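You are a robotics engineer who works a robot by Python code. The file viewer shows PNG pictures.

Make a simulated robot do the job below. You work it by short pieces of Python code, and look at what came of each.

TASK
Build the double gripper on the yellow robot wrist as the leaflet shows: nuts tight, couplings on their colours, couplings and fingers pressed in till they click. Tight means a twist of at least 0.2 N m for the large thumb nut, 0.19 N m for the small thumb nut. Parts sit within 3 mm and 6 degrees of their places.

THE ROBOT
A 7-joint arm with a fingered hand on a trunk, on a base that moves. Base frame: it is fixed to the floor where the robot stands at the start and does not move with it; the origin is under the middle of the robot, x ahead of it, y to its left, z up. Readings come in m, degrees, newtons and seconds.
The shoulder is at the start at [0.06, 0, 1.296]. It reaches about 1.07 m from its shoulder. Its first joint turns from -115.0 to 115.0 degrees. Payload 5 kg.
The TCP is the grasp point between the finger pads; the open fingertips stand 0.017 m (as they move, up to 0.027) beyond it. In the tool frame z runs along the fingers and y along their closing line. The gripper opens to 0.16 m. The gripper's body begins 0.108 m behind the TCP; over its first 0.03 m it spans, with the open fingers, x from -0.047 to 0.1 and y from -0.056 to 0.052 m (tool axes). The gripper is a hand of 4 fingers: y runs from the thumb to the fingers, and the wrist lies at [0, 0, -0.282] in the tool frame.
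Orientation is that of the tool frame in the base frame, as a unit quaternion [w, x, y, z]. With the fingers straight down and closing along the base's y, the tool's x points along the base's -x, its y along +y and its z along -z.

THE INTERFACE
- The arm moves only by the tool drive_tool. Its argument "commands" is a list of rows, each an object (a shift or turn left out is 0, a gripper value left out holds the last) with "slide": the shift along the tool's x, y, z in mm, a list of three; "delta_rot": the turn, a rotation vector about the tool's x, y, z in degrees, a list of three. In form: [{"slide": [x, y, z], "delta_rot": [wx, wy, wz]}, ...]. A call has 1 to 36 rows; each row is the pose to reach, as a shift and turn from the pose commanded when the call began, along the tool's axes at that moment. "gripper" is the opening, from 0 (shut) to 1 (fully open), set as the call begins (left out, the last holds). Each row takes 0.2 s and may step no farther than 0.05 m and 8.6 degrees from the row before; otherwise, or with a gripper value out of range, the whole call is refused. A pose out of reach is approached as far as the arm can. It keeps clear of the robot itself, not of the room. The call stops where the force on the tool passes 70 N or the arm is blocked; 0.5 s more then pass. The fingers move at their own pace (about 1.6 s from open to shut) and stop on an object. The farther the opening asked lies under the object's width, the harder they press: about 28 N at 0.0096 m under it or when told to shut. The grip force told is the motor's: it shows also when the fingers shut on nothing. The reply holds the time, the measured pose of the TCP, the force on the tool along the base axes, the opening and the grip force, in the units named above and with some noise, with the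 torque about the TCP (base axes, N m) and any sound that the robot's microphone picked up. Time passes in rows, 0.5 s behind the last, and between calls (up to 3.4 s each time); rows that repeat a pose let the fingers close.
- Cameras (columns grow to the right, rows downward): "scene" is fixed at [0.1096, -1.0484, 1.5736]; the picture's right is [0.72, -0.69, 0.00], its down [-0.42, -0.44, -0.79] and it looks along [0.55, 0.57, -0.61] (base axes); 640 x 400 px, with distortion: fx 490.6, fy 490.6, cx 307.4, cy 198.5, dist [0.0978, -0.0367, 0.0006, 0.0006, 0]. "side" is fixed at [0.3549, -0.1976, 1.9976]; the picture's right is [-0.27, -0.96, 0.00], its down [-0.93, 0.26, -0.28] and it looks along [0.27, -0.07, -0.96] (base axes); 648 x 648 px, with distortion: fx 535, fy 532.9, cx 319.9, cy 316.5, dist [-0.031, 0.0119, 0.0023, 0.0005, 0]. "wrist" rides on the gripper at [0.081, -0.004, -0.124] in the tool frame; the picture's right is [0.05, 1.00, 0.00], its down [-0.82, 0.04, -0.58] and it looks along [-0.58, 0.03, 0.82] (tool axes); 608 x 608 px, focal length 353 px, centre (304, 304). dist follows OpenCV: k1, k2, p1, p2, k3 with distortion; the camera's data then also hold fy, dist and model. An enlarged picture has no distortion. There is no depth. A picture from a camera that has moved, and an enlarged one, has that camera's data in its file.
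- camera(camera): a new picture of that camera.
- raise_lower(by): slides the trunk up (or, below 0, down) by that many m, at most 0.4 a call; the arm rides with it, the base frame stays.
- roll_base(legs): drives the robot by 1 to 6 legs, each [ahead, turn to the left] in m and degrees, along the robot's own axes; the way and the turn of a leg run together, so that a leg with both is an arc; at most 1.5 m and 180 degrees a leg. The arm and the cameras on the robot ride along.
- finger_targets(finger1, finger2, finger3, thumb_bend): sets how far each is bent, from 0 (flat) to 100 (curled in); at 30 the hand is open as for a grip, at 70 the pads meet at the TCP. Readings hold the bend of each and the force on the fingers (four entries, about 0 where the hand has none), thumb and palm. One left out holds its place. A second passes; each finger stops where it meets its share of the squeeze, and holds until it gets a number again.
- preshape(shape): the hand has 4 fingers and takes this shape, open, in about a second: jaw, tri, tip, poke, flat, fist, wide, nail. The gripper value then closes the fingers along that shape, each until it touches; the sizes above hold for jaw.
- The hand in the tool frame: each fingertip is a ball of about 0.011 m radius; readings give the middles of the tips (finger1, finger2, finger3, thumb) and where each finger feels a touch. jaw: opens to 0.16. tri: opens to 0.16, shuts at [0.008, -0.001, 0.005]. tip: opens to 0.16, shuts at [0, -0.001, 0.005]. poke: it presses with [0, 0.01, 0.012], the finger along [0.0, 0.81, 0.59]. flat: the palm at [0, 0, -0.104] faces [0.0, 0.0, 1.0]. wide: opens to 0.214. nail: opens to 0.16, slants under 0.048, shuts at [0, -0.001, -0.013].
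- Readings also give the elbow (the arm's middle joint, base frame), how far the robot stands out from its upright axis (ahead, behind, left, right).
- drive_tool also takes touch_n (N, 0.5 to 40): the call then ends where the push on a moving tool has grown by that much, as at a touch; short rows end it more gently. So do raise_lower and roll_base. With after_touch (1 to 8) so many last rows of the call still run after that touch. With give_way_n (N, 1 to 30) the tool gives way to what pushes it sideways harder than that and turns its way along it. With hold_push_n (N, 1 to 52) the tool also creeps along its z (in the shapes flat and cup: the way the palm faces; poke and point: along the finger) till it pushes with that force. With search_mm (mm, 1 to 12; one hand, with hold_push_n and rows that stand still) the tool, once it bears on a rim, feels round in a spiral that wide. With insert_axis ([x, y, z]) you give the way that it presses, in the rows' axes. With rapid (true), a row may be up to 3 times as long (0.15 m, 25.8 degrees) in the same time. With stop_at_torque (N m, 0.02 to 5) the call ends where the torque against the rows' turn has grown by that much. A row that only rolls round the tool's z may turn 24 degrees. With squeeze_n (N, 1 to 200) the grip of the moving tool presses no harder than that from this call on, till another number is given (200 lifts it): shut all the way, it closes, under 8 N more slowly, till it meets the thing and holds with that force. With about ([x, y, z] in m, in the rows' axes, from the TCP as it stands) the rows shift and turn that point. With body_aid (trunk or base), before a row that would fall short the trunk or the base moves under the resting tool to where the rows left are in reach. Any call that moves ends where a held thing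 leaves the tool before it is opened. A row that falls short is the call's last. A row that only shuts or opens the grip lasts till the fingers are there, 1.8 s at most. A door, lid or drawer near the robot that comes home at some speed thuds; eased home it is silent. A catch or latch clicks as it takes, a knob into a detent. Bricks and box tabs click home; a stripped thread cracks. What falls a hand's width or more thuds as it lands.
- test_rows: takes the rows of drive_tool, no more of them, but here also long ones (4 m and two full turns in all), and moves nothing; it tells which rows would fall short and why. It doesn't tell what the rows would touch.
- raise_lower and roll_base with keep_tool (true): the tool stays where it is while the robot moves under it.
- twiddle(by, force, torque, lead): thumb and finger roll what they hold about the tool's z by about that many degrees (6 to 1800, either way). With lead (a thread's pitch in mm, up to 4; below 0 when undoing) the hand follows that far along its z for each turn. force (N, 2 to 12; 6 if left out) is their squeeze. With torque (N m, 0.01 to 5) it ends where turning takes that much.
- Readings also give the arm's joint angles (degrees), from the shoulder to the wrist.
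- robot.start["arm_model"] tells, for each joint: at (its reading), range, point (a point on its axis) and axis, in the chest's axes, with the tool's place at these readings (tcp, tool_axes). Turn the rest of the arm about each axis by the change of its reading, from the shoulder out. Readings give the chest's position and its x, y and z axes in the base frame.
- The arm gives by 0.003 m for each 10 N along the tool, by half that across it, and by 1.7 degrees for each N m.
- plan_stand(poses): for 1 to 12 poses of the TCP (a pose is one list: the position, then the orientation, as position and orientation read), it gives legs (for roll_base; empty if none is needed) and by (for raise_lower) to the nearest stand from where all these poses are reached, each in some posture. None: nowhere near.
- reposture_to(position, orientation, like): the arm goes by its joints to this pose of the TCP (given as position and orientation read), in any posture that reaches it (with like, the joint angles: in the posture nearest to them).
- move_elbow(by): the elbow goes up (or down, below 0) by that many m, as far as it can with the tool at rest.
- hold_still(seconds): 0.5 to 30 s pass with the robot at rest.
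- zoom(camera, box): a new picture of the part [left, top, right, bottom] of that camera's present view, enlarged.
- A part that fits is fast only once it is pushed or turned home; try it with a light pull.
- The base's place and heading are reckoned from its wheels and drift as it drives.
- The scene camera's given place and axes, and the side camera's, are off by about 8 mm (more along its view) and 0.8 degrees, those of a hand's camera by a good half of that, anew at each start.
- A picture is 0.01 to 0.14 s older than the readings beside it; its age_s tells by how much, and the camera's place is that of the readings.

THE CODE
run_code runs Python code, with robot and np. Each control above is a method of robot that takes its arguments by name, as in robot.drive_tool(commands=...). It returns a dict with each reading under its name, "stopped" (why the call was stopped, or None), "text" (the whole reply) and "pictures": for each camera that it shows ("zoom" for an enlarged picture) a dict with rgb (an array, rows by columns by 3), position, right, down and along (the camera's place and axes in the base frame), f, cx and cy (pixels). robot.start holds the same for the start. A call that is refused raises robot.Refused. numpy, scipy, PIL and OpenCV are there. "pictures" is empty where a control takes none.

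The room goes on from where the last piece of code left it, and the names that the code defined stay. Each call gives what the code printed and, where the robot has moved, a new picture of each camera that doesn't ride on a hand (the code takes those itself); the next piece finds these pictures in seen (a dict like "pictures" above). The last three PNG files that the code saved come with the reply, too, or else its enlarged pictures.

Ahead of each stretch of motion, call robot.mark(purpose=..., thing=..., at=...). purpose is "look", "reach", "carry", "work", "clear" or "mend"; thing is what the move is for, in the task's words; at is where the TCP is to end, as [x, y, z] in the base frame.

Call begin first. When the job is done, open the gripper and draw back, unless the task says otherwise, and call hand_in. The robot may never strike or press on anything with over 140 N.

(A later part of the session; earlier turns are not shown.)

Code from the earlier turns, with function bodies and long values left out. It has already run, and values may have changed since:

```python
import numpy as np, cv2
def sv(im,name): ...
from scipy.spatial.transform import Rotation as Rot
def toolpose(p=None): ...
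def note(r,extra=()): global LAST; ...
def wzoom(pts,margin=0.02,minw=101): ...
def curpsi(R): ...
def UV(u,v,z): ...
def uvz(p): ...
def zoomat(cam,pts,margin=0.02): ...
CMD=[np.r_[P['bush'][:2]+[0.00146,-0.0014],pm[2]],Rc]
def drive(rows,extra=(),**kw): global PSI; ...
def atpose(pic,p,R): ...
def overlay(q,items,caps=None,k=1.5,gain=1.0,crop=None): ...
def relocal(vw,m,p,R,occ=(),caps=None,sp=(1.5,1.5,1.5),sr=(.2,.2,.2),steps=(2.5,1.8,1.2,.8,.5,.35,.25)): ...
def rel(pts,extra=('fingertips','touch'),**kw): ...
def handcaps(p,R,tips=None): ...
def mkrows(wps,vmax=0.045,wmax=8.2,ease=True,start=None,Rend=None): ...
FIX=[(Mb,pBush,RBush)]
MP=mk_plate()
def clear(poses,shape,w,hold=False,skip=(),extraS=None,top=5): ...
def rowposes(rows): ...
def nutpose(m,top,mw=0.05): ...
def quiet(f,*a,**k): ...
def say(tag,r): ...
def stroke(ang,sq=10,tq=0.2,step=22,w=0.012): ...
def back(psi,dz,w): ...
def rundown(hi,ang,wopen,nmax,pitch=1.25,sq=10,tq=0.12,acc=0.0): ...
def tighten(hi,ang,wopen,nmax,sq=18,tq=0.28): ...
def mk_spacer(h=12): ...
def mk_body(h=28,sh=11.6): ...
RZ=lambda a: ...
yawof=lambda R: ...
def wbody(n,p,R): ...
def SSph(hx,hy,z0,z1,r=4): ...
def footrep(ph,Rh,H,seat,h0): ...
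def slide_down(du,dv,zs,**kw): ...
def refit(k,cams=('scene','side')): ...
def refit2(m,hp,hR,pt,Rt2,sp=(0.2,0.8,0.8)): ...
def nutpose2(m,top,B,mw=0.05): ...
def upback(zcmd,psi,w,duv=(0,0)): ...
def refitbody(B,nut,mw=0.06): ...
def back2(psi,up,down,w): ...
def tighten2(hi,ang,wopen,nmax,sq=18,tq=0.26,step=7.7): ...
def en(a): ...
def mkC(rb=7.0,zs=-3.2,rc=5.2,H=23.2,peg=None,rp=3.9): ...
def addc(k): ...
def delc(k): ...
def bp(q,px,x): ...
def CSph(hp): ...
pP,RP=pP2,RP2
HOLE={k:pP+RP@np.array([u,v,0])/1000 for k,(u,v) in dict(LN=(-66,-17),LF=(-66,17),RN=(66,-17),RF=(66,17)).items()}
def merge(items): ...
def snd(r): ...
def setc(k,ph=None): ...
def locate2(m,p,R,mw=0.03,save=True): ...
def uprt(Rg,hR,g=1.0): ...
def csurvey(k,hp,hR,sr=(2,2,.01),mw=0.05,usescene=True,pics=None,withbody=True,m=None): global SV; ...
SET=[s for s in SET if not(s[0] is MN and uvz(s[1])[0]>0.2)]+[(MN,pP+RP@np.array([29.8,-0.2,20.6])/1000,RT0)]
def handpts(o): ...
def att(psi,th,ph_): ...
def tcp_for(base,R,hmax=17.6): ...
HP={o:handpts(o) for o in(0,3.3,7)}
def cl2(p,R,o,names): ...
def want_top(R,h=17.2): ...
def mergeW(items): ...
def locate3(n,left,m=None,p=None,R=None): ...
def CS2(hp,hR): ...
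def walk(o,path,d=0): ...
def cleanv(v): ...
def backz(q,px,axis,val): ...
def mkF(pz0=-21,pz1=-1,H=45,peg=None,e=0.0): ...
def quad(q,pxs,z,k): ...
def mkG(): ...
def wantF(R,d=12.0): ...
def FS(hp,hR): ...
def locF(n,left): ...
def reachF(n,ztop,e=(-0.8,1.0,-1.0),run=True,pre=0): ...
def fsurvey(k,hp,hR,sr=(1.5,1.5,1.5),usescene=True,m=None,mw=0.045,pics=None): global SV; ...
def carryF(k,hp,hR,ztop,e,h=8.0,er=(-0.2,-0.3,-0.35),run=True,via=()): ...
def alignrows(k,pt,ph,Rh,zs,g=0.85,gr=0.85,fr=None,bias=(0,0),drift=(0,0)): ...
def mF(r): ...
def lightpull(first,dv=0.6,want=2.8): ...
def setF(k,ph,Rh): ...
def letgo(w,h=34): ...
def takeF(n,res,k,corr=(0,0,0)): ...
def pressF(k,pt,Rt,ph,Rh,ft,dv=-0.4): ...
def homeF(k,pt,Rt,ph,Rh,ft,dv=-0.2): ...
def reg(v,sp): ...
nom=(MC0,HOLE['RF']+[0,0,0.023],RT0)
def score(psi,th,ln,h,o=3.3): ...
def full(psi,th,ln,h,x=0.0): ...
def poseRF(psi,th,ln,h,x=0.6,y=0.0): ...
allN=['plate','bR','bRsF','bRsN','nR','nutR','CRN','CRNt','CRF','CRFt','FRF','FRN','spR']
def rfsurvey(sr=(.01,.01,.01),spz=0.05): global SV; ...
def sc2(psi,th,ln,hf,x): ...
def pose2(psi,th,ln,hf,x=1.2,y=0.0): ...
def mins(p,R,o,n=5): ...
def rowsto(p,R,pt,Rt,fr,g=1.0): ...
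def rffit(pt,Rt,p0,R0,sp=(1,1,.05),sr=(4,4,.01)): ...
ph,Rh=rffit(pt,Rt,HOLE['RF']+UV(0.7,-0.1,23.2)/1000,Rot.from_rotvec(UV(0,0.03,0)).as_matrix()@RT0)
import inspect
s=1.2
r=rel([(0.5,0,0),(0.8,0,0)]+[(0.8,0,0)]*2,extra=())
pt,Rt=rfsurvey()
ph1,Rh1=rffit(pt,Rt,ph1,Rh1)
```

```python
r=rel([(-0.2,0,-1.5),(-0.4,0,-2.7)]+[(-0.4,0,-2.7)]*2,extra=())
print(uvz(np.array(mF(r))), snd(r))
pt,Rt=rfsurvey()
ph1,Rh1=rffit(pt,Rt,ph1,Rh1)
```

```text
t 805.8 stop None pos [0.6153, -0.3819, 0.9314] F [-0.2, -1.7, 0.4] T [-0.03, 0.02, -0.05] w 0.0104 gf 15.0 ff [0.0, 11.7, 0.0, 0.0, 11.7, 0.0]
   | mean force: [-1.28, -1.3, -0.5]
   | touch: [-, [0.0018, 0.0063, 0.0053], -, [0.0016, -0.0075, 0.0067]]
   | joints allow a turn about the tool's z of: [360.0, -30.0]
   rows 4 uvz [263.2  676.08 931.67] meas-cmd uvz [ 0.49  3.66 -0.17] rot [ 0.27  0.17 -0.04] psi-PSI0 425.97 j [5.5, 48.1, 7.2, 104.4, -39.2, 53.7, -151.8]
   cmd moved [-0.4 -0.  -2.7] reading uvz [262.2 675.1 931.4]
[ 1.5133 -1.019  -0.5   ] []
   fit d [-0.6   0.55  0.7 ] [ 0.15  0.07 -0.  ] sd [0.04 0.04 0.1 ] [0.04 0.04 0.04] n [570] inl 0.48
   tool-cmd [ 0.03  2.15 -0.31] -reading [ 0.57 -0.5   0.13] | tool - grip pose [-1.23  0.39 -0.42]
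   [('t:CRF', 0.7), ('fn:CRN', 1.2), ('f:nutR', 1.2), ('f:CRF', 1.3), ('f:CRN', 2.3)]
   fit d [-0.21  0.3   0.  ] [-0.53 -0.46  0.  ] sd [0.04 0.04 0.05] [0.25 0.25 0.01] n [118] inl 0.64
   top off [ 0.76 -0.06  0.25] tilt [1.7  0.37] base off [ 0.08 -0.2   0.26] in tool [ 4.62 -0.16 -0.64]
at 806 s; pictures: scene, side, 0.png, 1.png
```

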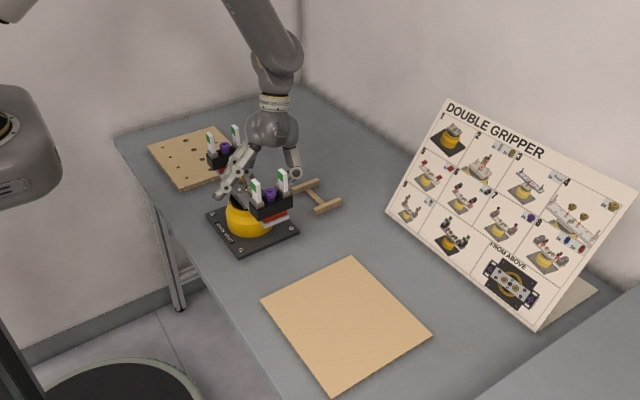

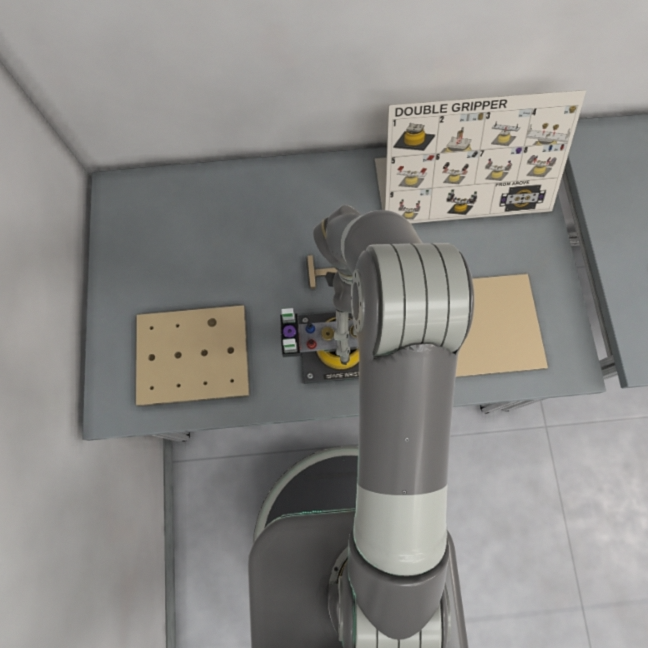

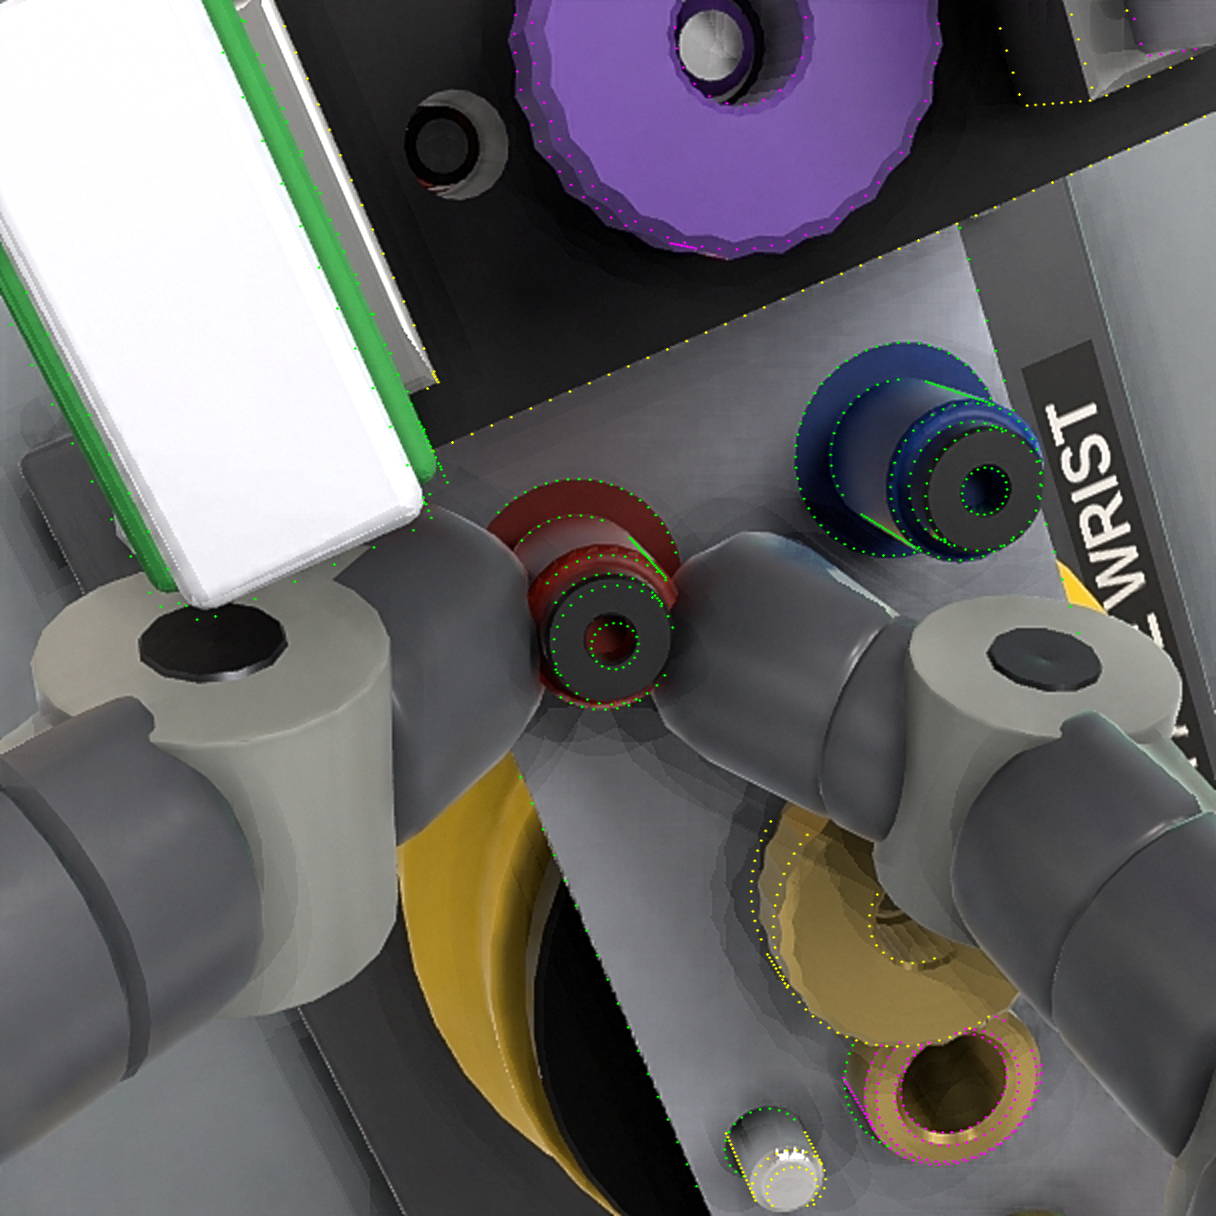

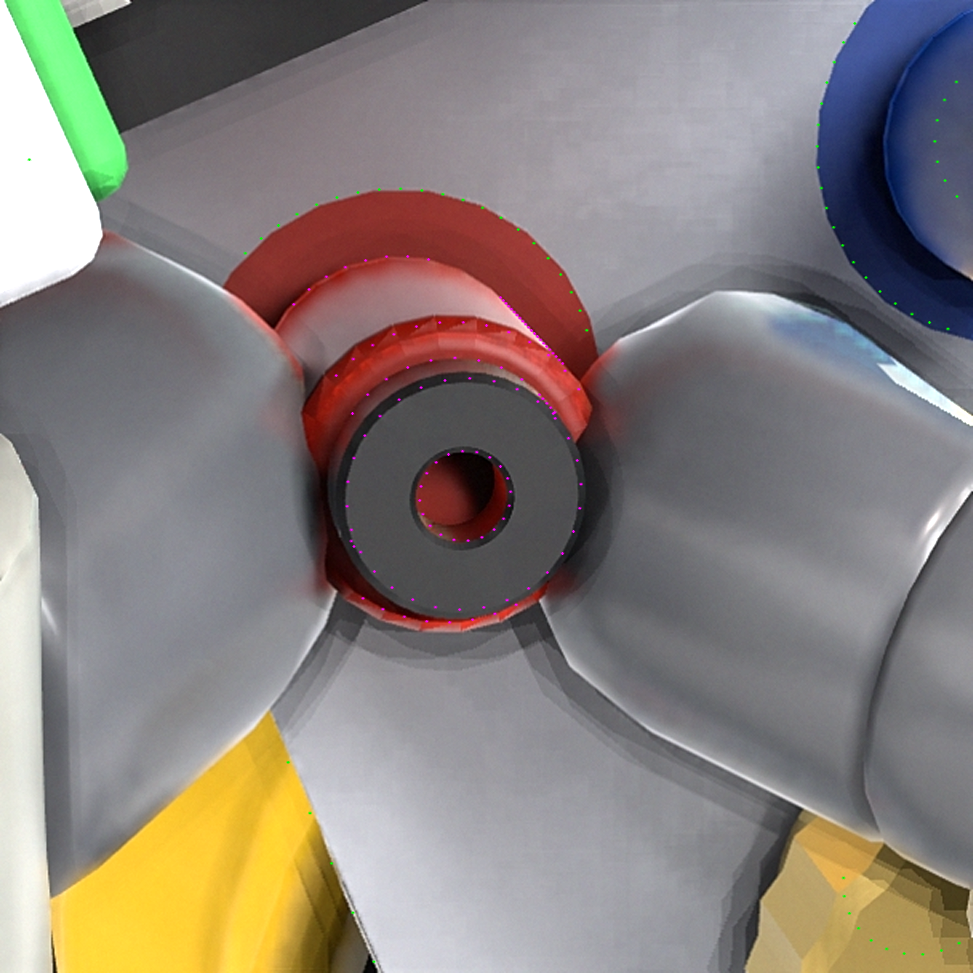

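```python
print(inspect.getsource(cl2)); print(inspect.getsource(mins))
print(list(allN.keys()) if isinstance(allN,dict) else type(allN))
for o in (3.3,5,6,7):
    print('o',o)
    for dz in (0,2,5,10,15,20,30,45,60,80,100,120):
        c=cl2(pt+UV(0,0,dz)/1000,Rt,o,allN);print('  ',dz,[(k,round(v,1)) for k,v in sorted(c.items(),key=lambda x:x[1])[:5]])
print(UV(0,0,1))
```

```text
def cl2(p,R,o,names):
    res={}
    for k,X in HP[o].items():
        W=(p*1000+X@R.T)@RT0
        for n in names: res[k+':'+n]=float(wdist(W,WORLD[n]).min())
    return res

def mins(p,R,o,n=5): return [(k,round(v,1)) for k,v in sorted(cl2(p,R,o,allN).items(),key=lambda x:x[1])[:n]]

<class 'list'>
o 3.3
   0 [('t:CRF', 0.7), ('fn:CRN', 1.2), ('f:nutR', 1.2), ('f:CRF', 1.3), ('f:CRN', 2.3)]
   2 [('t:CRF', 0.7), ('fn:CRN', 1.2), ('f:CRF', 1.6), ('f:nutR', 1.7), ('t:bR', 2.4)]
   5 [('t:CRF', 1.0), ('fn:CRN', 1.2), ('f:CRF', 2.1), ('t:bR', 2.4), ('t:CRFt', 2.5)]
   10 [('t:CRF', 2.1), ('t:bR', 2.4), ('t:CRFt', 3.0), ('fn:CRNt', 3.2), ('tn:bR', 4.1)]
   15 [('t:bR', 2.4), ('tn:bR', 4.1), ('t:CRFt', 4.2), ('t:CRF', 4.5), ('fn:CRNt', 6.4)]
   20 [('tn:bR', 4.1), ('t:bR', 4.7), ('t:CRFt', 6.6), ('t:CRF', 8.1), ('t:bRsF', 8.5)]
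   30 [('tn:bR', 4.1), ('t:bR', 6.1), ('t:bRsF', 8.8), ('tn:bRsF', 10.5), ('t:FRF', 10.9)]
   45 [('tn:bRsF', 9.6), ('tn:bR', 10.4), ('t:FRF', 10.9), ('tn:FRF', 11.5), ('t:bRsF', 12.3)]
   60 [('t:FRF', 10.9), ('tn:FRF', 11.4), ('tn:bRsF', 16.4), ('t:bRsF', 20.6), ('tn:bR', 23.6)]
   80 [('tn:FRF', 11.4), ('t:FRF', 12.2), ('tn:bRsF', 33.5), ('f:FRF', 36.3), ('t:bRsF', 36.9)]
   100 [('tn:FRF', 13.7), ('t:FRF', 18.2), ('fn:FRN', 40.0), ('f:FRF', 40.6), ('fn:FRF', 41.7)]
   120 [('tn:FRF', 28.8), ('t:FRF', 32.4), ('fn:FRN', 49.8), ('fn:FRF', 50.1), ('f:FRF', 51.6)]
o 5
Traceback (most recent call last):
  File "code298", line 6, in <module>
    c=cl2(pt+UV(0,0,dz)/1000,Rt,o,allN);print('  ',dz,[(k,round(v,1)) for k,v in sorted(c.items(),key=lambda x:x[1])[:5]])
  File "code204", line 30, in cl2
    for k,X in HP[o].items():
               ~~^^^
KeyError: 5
at 806 s; pictures: none, as the robot has not moved
```

```python
print(sorted(HP.keys())); print(allN)
for o in sorted(HP.keys()):
    if o<=3.3: continue
    print('o',o)
    for dz in (0,3,6,10,15,20,30,60,90):
        print('  ',dz,mins(pt+UV(0,0,dz)/1000,Rt,o))
print(LAST['text'])
```

```text
[0, 2.6, 3.3, 7]
['plate', 'bR', 'bRsF', 'bRsN', 'nR', 'nutR', 'CRN', 'CRNt', 'CRF', 'CRFt', 'FRF', 'FRN', 'spR']
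o 7
   0 [('fn:CRN', -0.5), ('f:nutR', 0.7), ('f:CRN', 0.8), ('fn:CRNt', 1.3), ('f:CRNt', 2.3)]
   3 [('fn:CRN', -0.5), ('fn:CRNt', 1.3), ('f:CRN', 1.3), ('f:nutR', 1.8), ('f:CRNt', 2.5)]
   6 [('fn:CRN', 0.4), ('fn:CRNt', 1.3), ('t:bR', 2.8), ('f:CRN', 2.9), ('f:nutR', 3.0)]
   10 [('fn:CRNt', 1.8), ('t:bR', 2.8), ('fn:CRN', 2.8), ('tn:bR', 2.9), ('f:CRNt', 4.3)]
   15 [('t:bR', 2.8), ('tn:bR', 2.9), ('fn:CRNt', 4.8), ('fn:CRN', 6.6), ('f:CRNt', 6.9)]
   20 [('tn:bR', 2.9), ('t:bR', 3.7), ('fn:CRNt', 8.6), ('t:bRsF', 8.8), ('t:CRFt', 9.2)]
   30 [('tn:bR', 2.9), ('t:bR', 4.5), ('t:bRsF', 9.1), ('tn:bRsF', 10.2), ('t:FRF', 11.3)]
   60 [('tn:FRF', 10.8), ('t:FRF', 10.9), ('tn:bRsF', 15.0), ('t:bRsF', 19.1), ('tn:bR', 22.4)]
   90 [('tn:FRF', 10.8), ('t:FRF', 12.0), ('fn:FRN', 37.7), ('f:FRN', 39.0), ('f:FRF', 40.5)]
time: 805.8
position: [0.6153, -0.3819, 0.9314]
orientation: [-0.17, -0.468, 0.867, -0.001]
ft_force: [-0.2, -1.7, 0.4]
mean force: [-1.28, -1.3, -0.5]
ft_torque: [-0.03, 0.02, -0.05]
grip_width: 0.0104
grip_force: 15.0
shape: tip
bend: [16.0, 69.0, 27.0, 67.0]
finger forces: [0.0, 11.7, 0.0, 0.0, 11.7, 0.0]
fingertips: [[0.03, 0.1057, 0.0003], [-0.0002, 0.013, 0.0063], [-0.0294, 0.0938, 0.0056], [0.0002, -0.0178, 0.0039]]
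touch: [-, [0.0018, 0.0063, 0.0053], -, [0.0016, -0.0075, 0.0067]]
joint angles: [5.5, 48.1, 7.2, 104.4, -39.2, 53.7, -151.8]
elbow: [0.4784, -0.3213, 1.5253]
joints allow a turn about the tool's z of: [360.0, -30.0]
trunk travel left (down, up): [-0.904, 0.086]
robot x, y, heading: [0.117, -0.2239, -11.7]
stands out: [0.654, 0.302, 0.345, 0.345]
chest position: [0.1173, -0.2236, 1.2948]
chest axes: [[0.9804, -0.1971, 0.0], [0.1971, 0.9804, 0.0001], [0.0, -0.0001, 1.0]]
at 806 s; pictures: none, as the robot has not moved
```

```python
robot.mark(purpose="clear", thing="red coupling", at=[float(x) for x in (np.array(LAST['position'])+np.array([0,0,0.125]))])
r=rel([(0,0.5,0),(0,0.9,0.4),(0,1.2,3),(-0.2,1.2,8),(-0.6,1.2,16),(-1.2,1.0,26)],gripper=0.014/0.16,extra=('fingertips','touch'))
print(snd(r))
pt,Rt=rfsurvey()
ph1,Rh1=rffit(pt,Rt,ph1,Rh1,sp=(1,1,.5))
```

```text
t 807.5 stop None pos [0.6133, -0.3801, 0.9552] F [-0.5, -0.1, -0.4] T [0.04, 0.01, 0.01] w 0.0138 gf 0.2 ff [0.0, 0.0, 0.1, 0.1, 0.0, 0.0]
   | fingertips: [[0.0297, 0.1159, -0.0071], [-0.0003, 0.0164, 0.0061], [-0.03, 0.113, -0.0058], [0.0, -0.0186, 0.0044]]
   | joints allow a turn about the tool's z of: [360.0, -30.0]
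   rows 6 uvz [261.69 674.35 955.84] meas-cmd uvz [ 0.18  0.94 -2.  ] rot [ 0.12  0.23 -0.16] psi-PSI0 425.85 j [6.0, 45.0, 7.8, 105.5, -39.1, 56.0, -153.4]
   cmd moved [-1.2  1.  26. ] reading uvz [260.8 672.8 955.2]
[]
   fit d [-1.57 -0.63  0.44] [-0.    0.06 -0.1 ] sd [0.04 0.05 0.11] [0.03 0.04 0.03] n [740] inl 0.39
   tool-cmd [ 0.75  0.08 -2.22] -reading [1.49 0.73 0.42] | tool - grip pose [-1.7  -0.68 23.67]
   [('tn:bR', 4.6), ('t:bR', 5.9), ('t:bRsF', 8.5), ('t:CRFt', 8.6), ('t:CRF', 11.4)]
   fit d [-0.14 -0.05  0.16] [ 0.48 -0.6  -0.  ] sd [0.11 0.05 0.46] [0.24 0.24 0.01] n [108] inl 0.69
   top off [ 0.63 -0.1   0.41] tilt [ 1.1  -0.11] base off [ 0.19 -0.06  0.42] in tool [-2.44 -5.02 21.71]
at 808 s; pictures: scene, side, 0.png, 1.png
```

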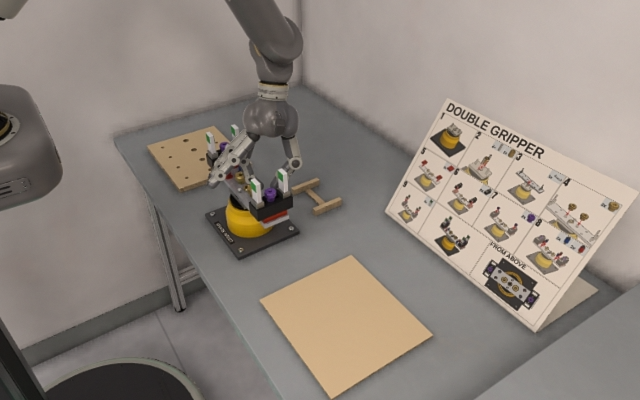

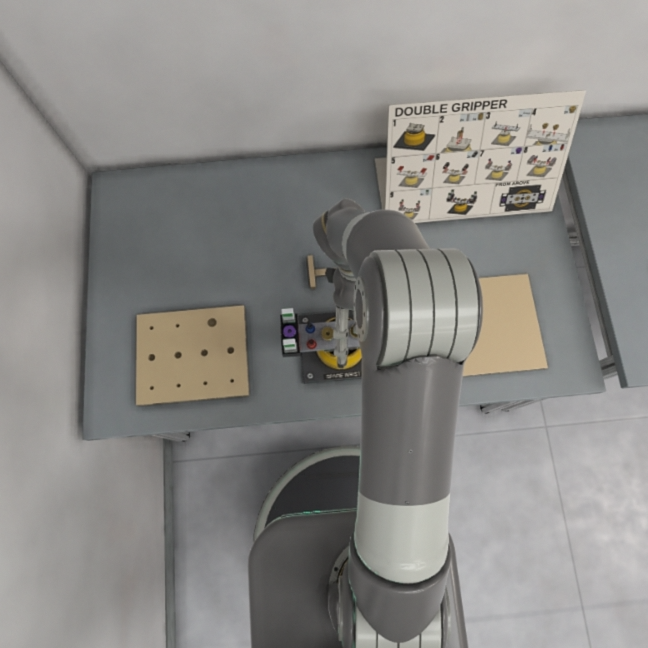

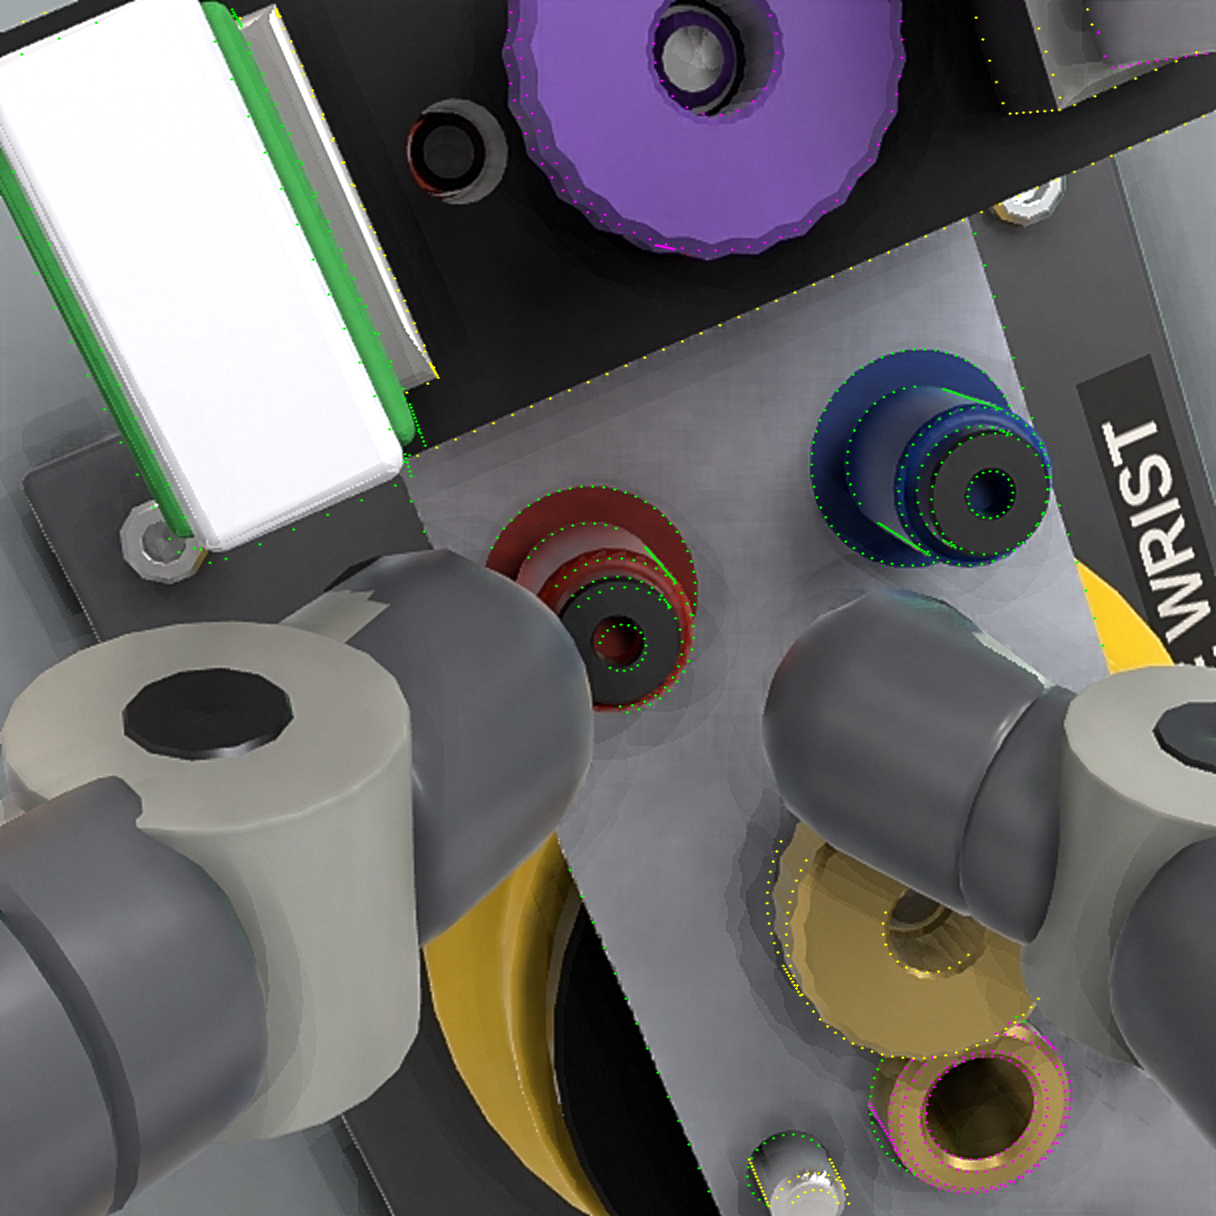

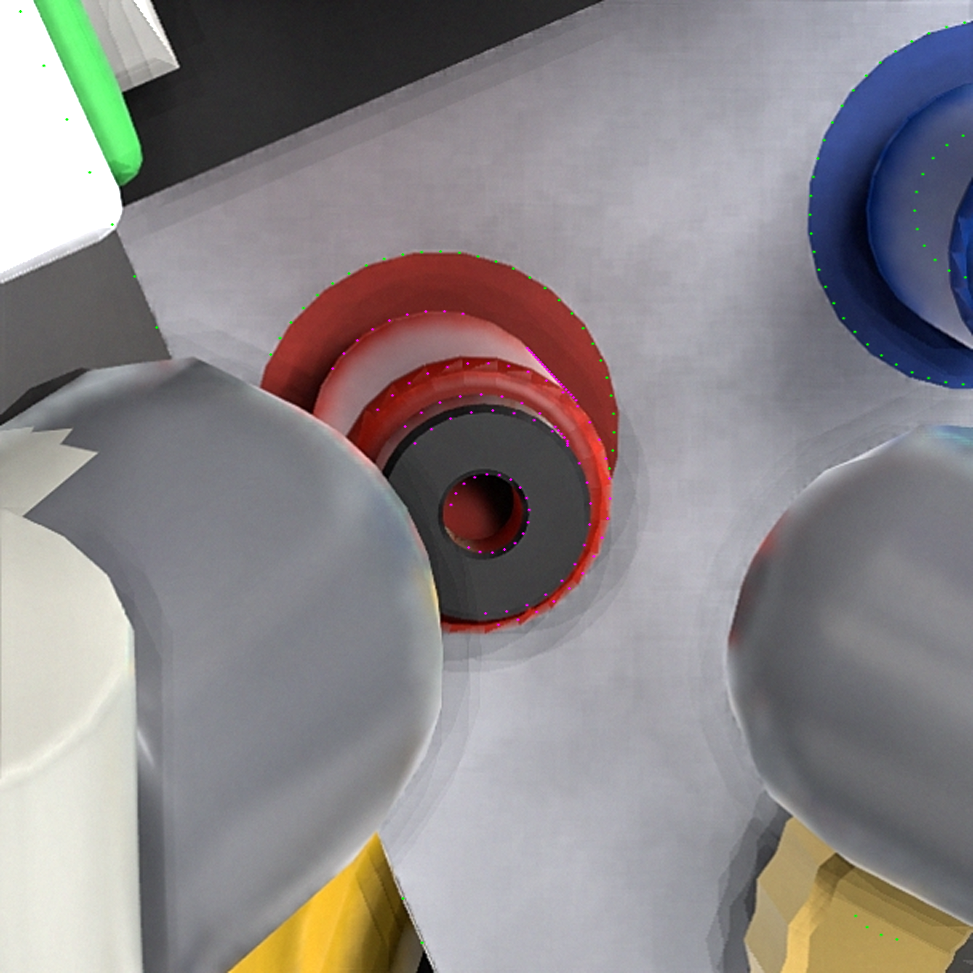

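```python
print(LAST['time'],LAST['position'],LAST['grip_width'],(uvz(CMD[0])*1000).round(1))
path=[(-1,0,14),(-3,0,34),(-6,0,60),(-9,-1,88),(-12,-4,115)]
for p in path: print(p,mins(pt+UV(*p)/1000,Rt,7))
```

```text
807.5 [0.6133, -0.3801, 0.9552] 0.0138 [261.5 673.4 957.8]
(-1, 0, 14) [('tn:bR', 5.1), ('t:bR', 9.9), ('tn:bRsF', 10.0), ('t:bRsF', 11.0), ('t:FRF', 12.0)]
(-3, 0, 34) [('t:FRF', 13.7), ('tn:FRF', 13.9), ('tn:bRsF', 16.2), ('t:bRsF', 20.5), ('tn:bR', 22.2)]
(-6, 0, 60) [('tn:FRF', 16.8), ('t:FRF', 17.4), ('tn:bRsF', 38.9), ('t:bRsF', 42.4), ('fn:FRN', 43.1)]
(-9, -1, 88) [('tn:FRF', 26.9), ('t:FRF', 31.2), ('fn:FRN', 51.9), ('f:FRN', 54.6), ('fn:FRF', 57.1)]
(-12, -4, 115) [('tn:FRF', 50.3), ('t:FRF', 53.9), ('fn:FRN', 69.4), ('f:FRN', 73.3), ('fn:FRF', 75.1)]
at 808 s; pictures: none, as the robot has not moved
```

```python
c=CMD[0].copy();ps=curpsi(CMD[1])
wps=[(c+UV(-2,0,35)/1000,ps),(c+UV(-8,0,80)/1000,ps),(c+UV(-22,-14,118)/1000,ps)]
rows=mkrows(wps,0.035,8,True,start=tuple(CMD),Rend=CMD[1])
print(len(rows),clear(rowposes(rows),'tip',0.014,top=6))
cl=clear(rowposes(rows),'tip',0.014,top=1)
if cl[0][1][0]>0.5:
    robot.mark(purpose="clear", thing="double gripper", at=[float(x) for x in wps[-1][0]])
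    r=drive(rows);print(snd(r))
    w=robot.camera(camera='wrist')['pictures']['wrist']
    from PIL import Image
    Image.fromarray(w['rgb']).resize((1216,1216),Image.LANCZOS).save('0.png')
```

```text
7 [('bR', (6.2, 'th0', 0)), ('CRFt', (6.3, 'th0', 0)), ('CRF', (8.8, 'th0', 0)), ('bRsF', (11.3, 'th0', 0)), ('CRNt', (13.1, 'nail1', 0)), ('FRF', (13.1, 'th1', 0))]
t 809.6 stop None pos [0.6069, -0.3557, 1.0735] F [0.4, 0.2, -0.1] T [0.03, 0.0, 0.01] w 0.0148 gf 0.1 ff [0.0, 0.0, 0.0, 0.1, 0.0, 0.0]
   | joints allow a turn about the tool's z of: [360.0, -20.0]
   rows 7 uvz [ 237.79  660.58 1074.55] meas-cmd uvz [-1.73  1.16 -1.3 ] rot [ 0.21  0.13 -0.03] psi-PSI0 425.97 j [6.0, 30.8, 10.9, 108.5, -38.7, 69.4, -160.1]
[]
at 810 s; pictures: scene, side, 0.png
```

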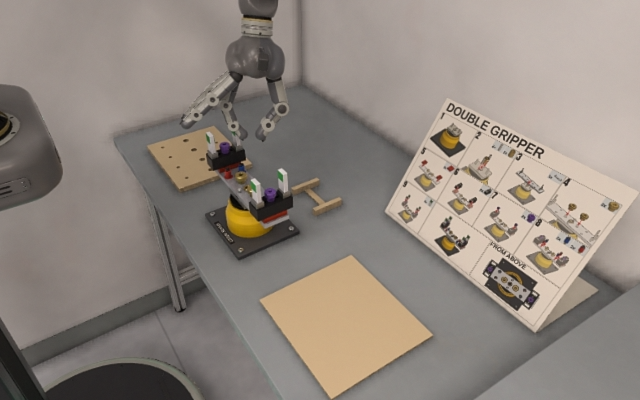

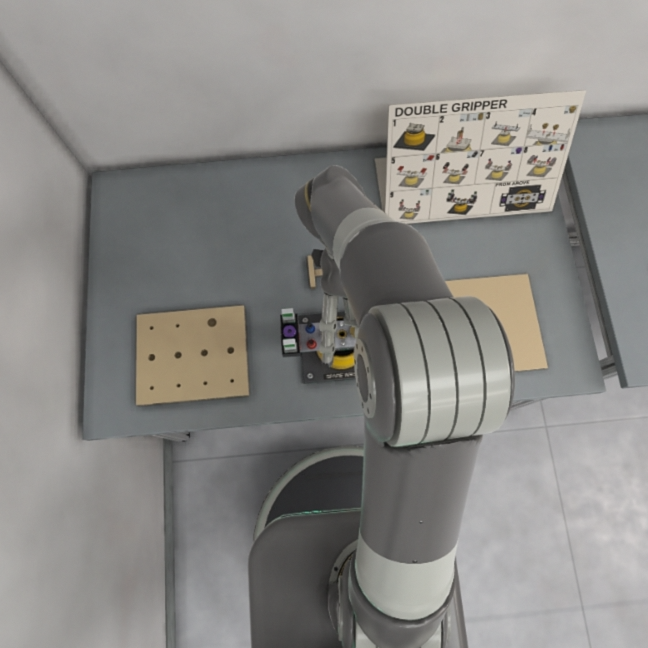

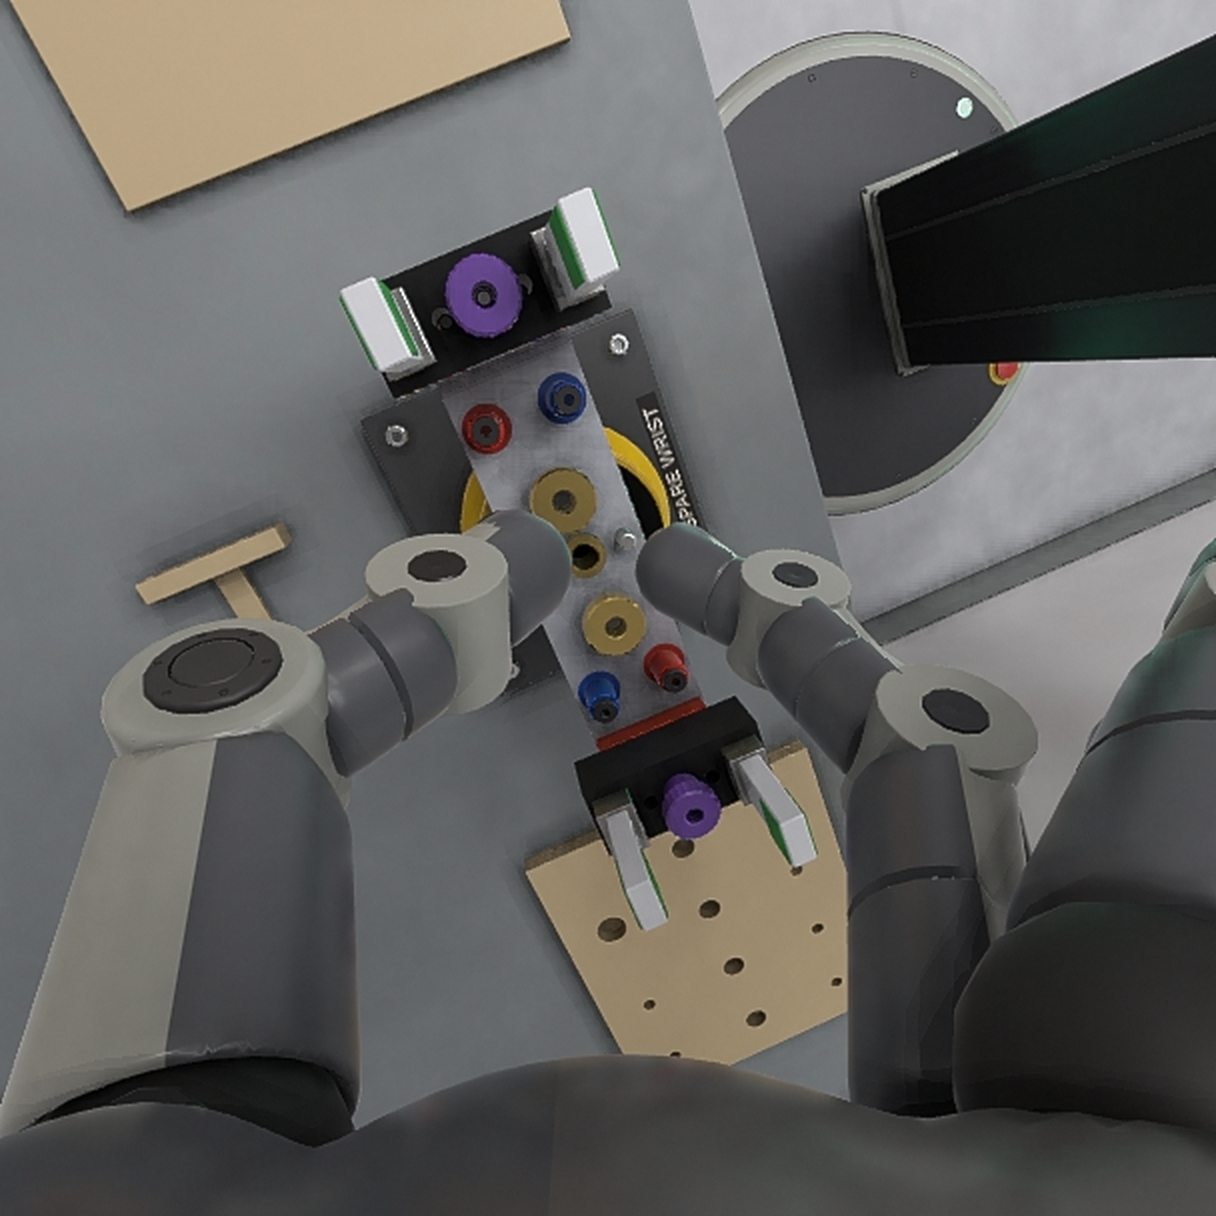

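```python
print(HOLE.keys(), len(SET), len(FIX))
Rt=toolpose()[1]
for i,(nm,P) in enumerate([('R',(HOLE['RF']+HOLE['RN'])/2+UV(15,0,30)/1000),('L',(HOLE['LF']+HOLE['LN'])/2+UV(-25,0,35)/1000)]):
    z=wzoom([P],0.075);Rt=toolpose(z)[1];pt=np.array(LAST['position'])+[0,0,0.0008];vw=atpose(z,pt,Rt);caps=handcaps(pt,Rt)
    near=[s for s in SET if s is not nom]
    vw,f,D=relocal(vw,merge([(MP,pP,RP)]+near),pP,RP,SET+FIX+[(MP,pP,RP)],caps,sp=(2,2,1.2),sr=(.1,.1,.15),steps=(4,3,2.5,1.8,1.2,.8,.5,.35))
    sv(overlay(vw,[(MP,pP,RP)]+SET+FIX,caps,k=2,gain=1.3),f'{i}.png')
z=robot.zoom(camera='side',box=[470,170,560,230])['pictures']['zoom']
Image.fromarray(z['rgb']).save('2.png')
```

```text
dict_keys(['LN', 'LF', 'RN', 'RF']) 16 3
   fit d [-0.58  1.36 -0.96] [ 0.04  0.11 -0.11] sd [0.03 0.07 0.18] [0.04 0.03 0.03] n [801] inl 0.58
   fit d [-0.62  1.11 -0.34] [0.02 0.12 0.2 ] sd [0.08 0.05 0.14] [0.04 0.06 0.04] n [1252] inl 0.52
at 810 s; pictures: 0.png, 1.png, 2.png
```

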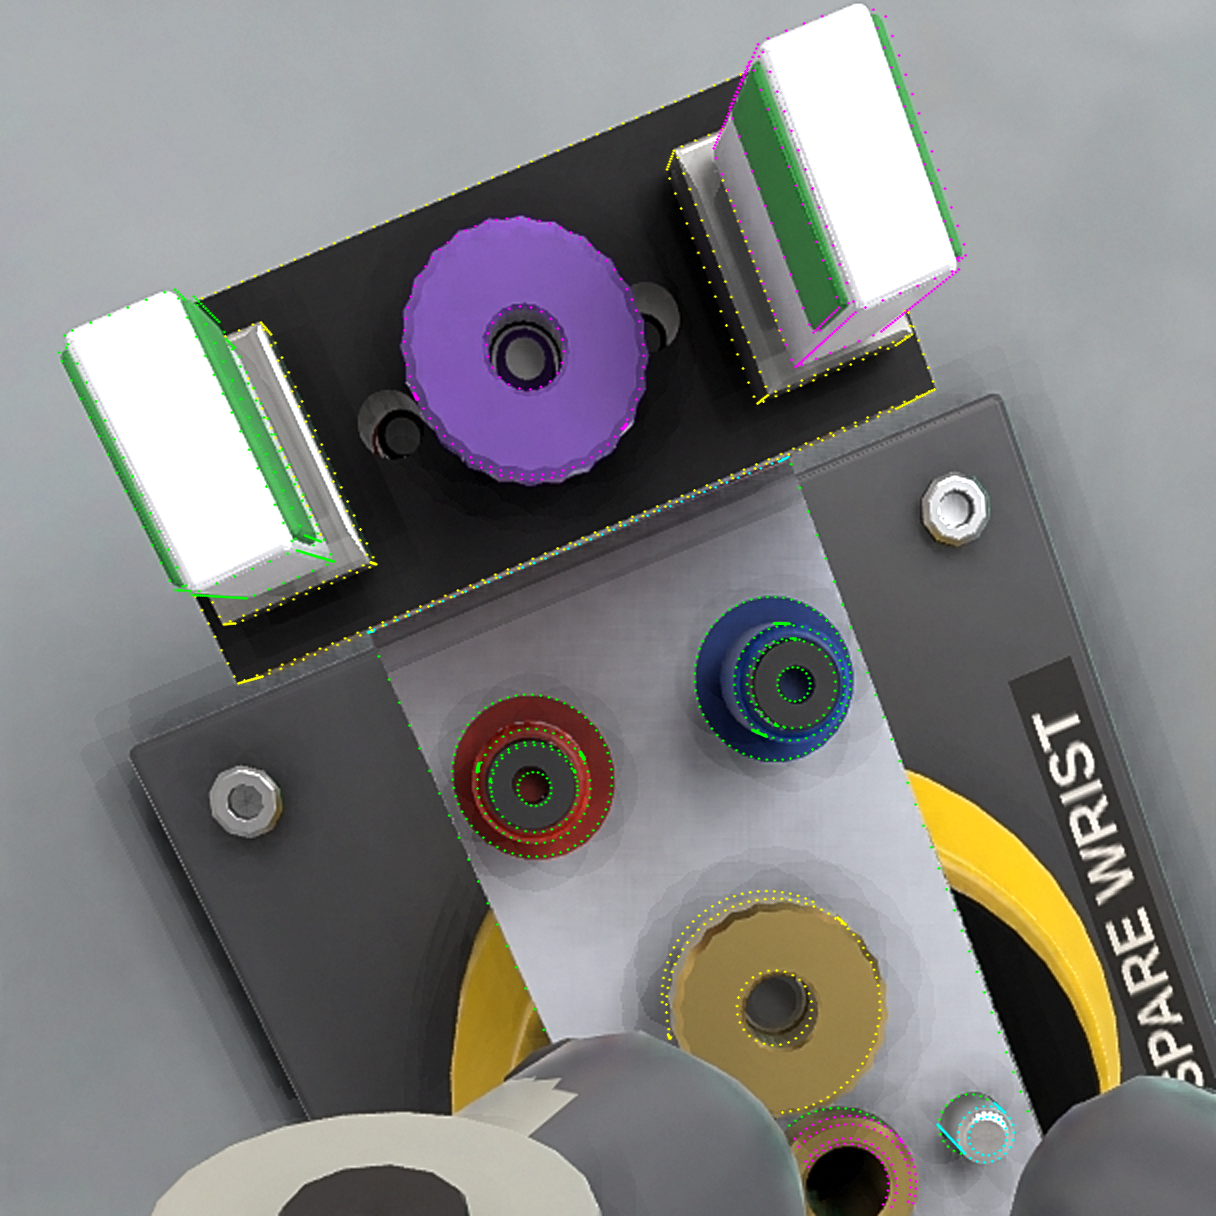

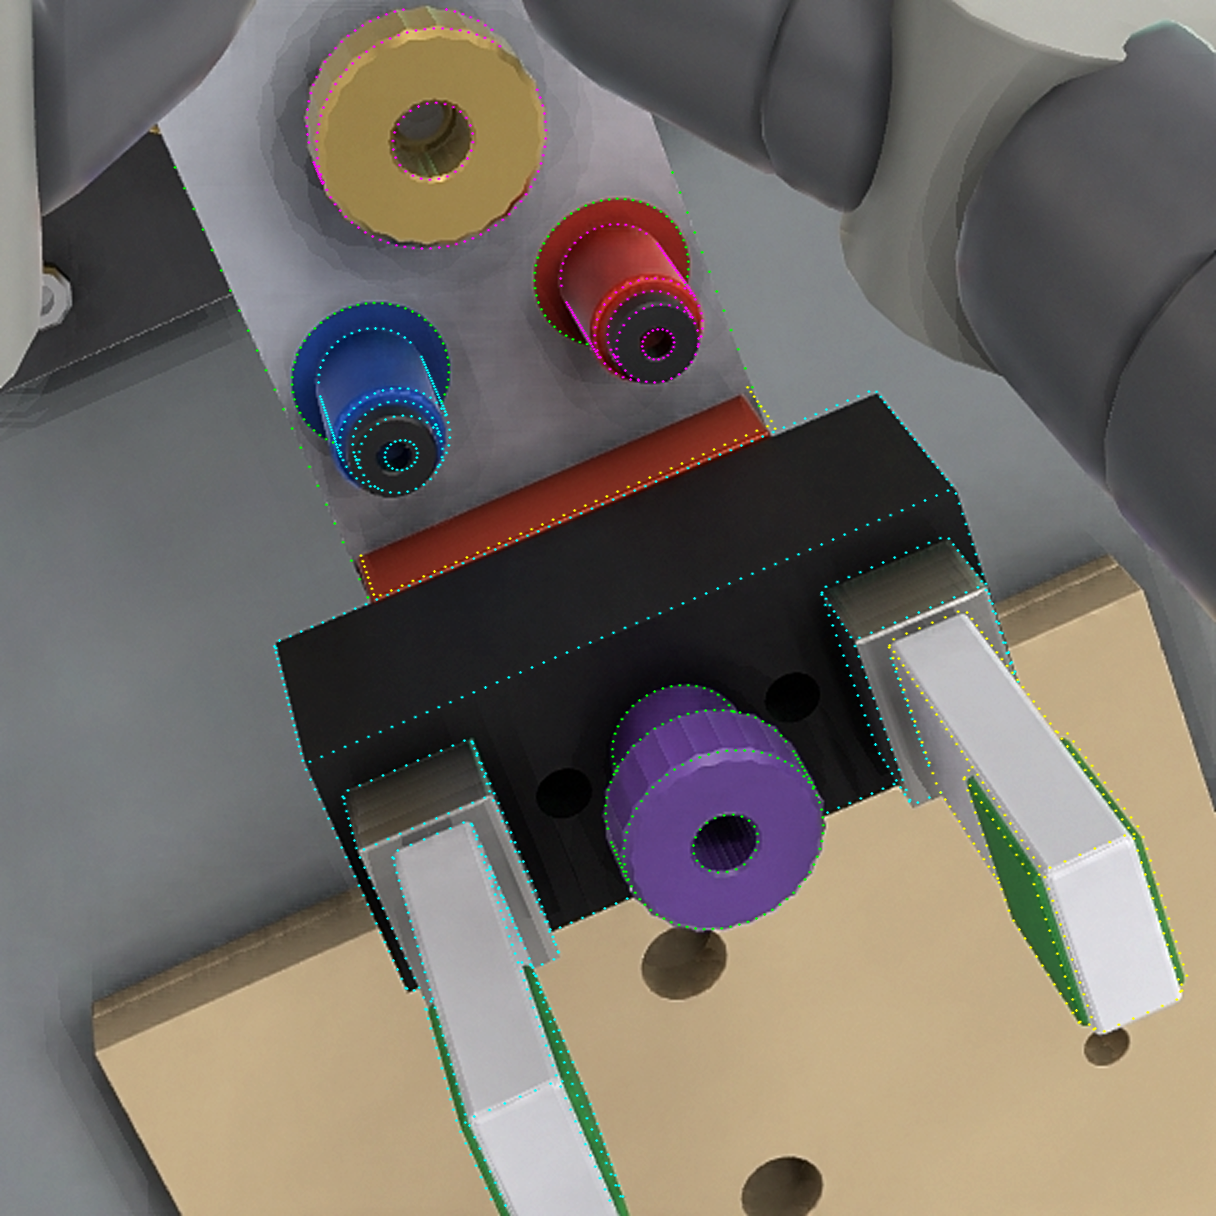

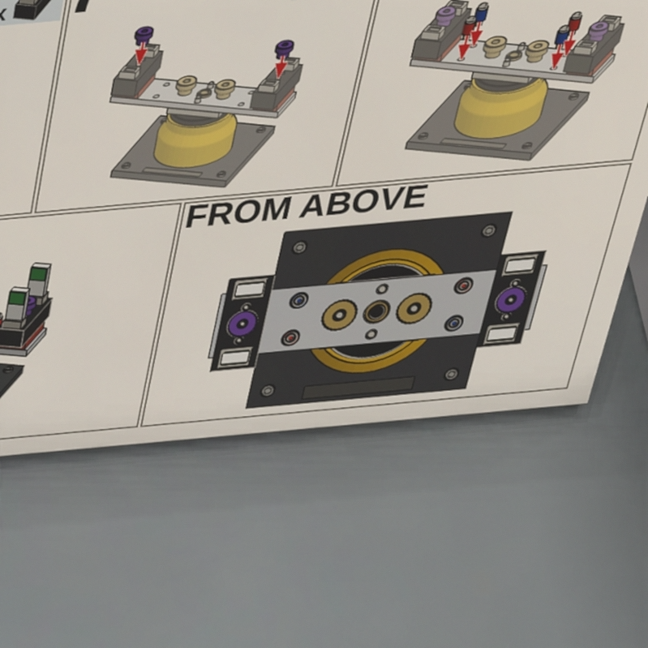

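```python
c=CMD[0].copy();ps=curpsi(CMD[1])
wps=[(c+UV(-8,-20,40)/1000,ps),(c+UV(-50,-70,70)/1000,ps-8)]
rows=mkrows(wps,0.03,8,True,start=tuple(CMD),Rend=Rot.from_rotvec([0,0,np.radians(-8)]).as_matrix()@CMD[1])
cl=clear(rowposes(rows),'tip',0.16,top=4);print(len(rows),cl,rows[-1])
t=robot.test_rows(commands=rows);print(t['text'])
```

```text
7 [('FRF', (57.1, 'th0', 0)), ('bRsF', (92.4, 'th0', 0)), ('bR', (101.2, 'th0', 0)), ('nR', (102.4, 'th0', 0))] {'slide': [0.35, 94.39, -58.22], 'delta_rot': [-2.372, -1.278, 7.533]}
every row is in reach
fingertips at the last pose, as now bent (base frame): [[0.442, -0.23, 1.185], [0.531, -0.283, 1.14], [0.479, -0.187, 1.168], [0.558, -0.307, 1.136]]
at 810 s; pictures: scene, side
```

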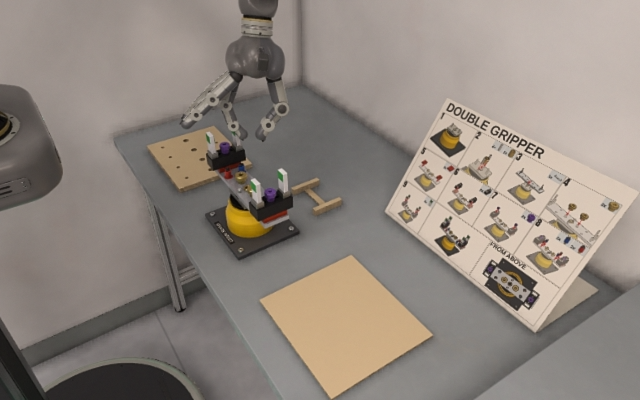

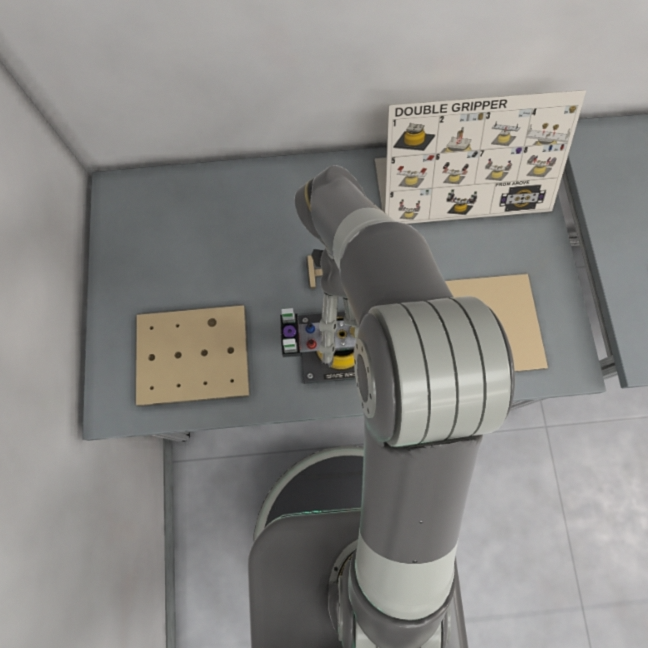

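```python
robot.mark(purpose="clear", thing="double gripper", at=[float(x) for x in wps[-1][0]])
r=drive(rows,gripper=1.0);print(snd(r))
ctr=(HOLE['RF']+HOLE['LN'])/2+np.array([0,0,0.03])
z=zoomat('scene',[ctr],0.15);Image.fromarray(np.asarray(z['rgb']).astype('uint8')).resize((1280,800),Image.LANCZOS).save('0.png')
z=wzoom([ctr],0.14);Image.fromarray(np.asarray(z['rgb']).astype('uint8')).resize((1100,1100),Image.LANCZOS).save('1.png')
print(r['grip_width'])
```

```text
t 811.2 stop None pos [0.5457, -0.295, 1.1444] F [-0.3, 0.9, 0.3] T [0.04, -0.01, -0.02] w 0.1595 gf 0.1 ff [0.1, 0.0, 0.0, 0.0, 0.0, 0.0]
   | joints allow a turn about the tool's z of: [360.0, -20.0]
   rows 7 uvz [ 191.61  591.1  1146.13] meas-cmd uvz [2.09 1.68 0.29] rot [ 0.49 -0.03 -0.29] psi-PSI0 417.72 j [4.0, 16.9, 13.6, 117.6, -34.0, 76.1, -154.3]
[]
0.1595
at 811 s; pictures: scene, side, 0.png, 1.png
```

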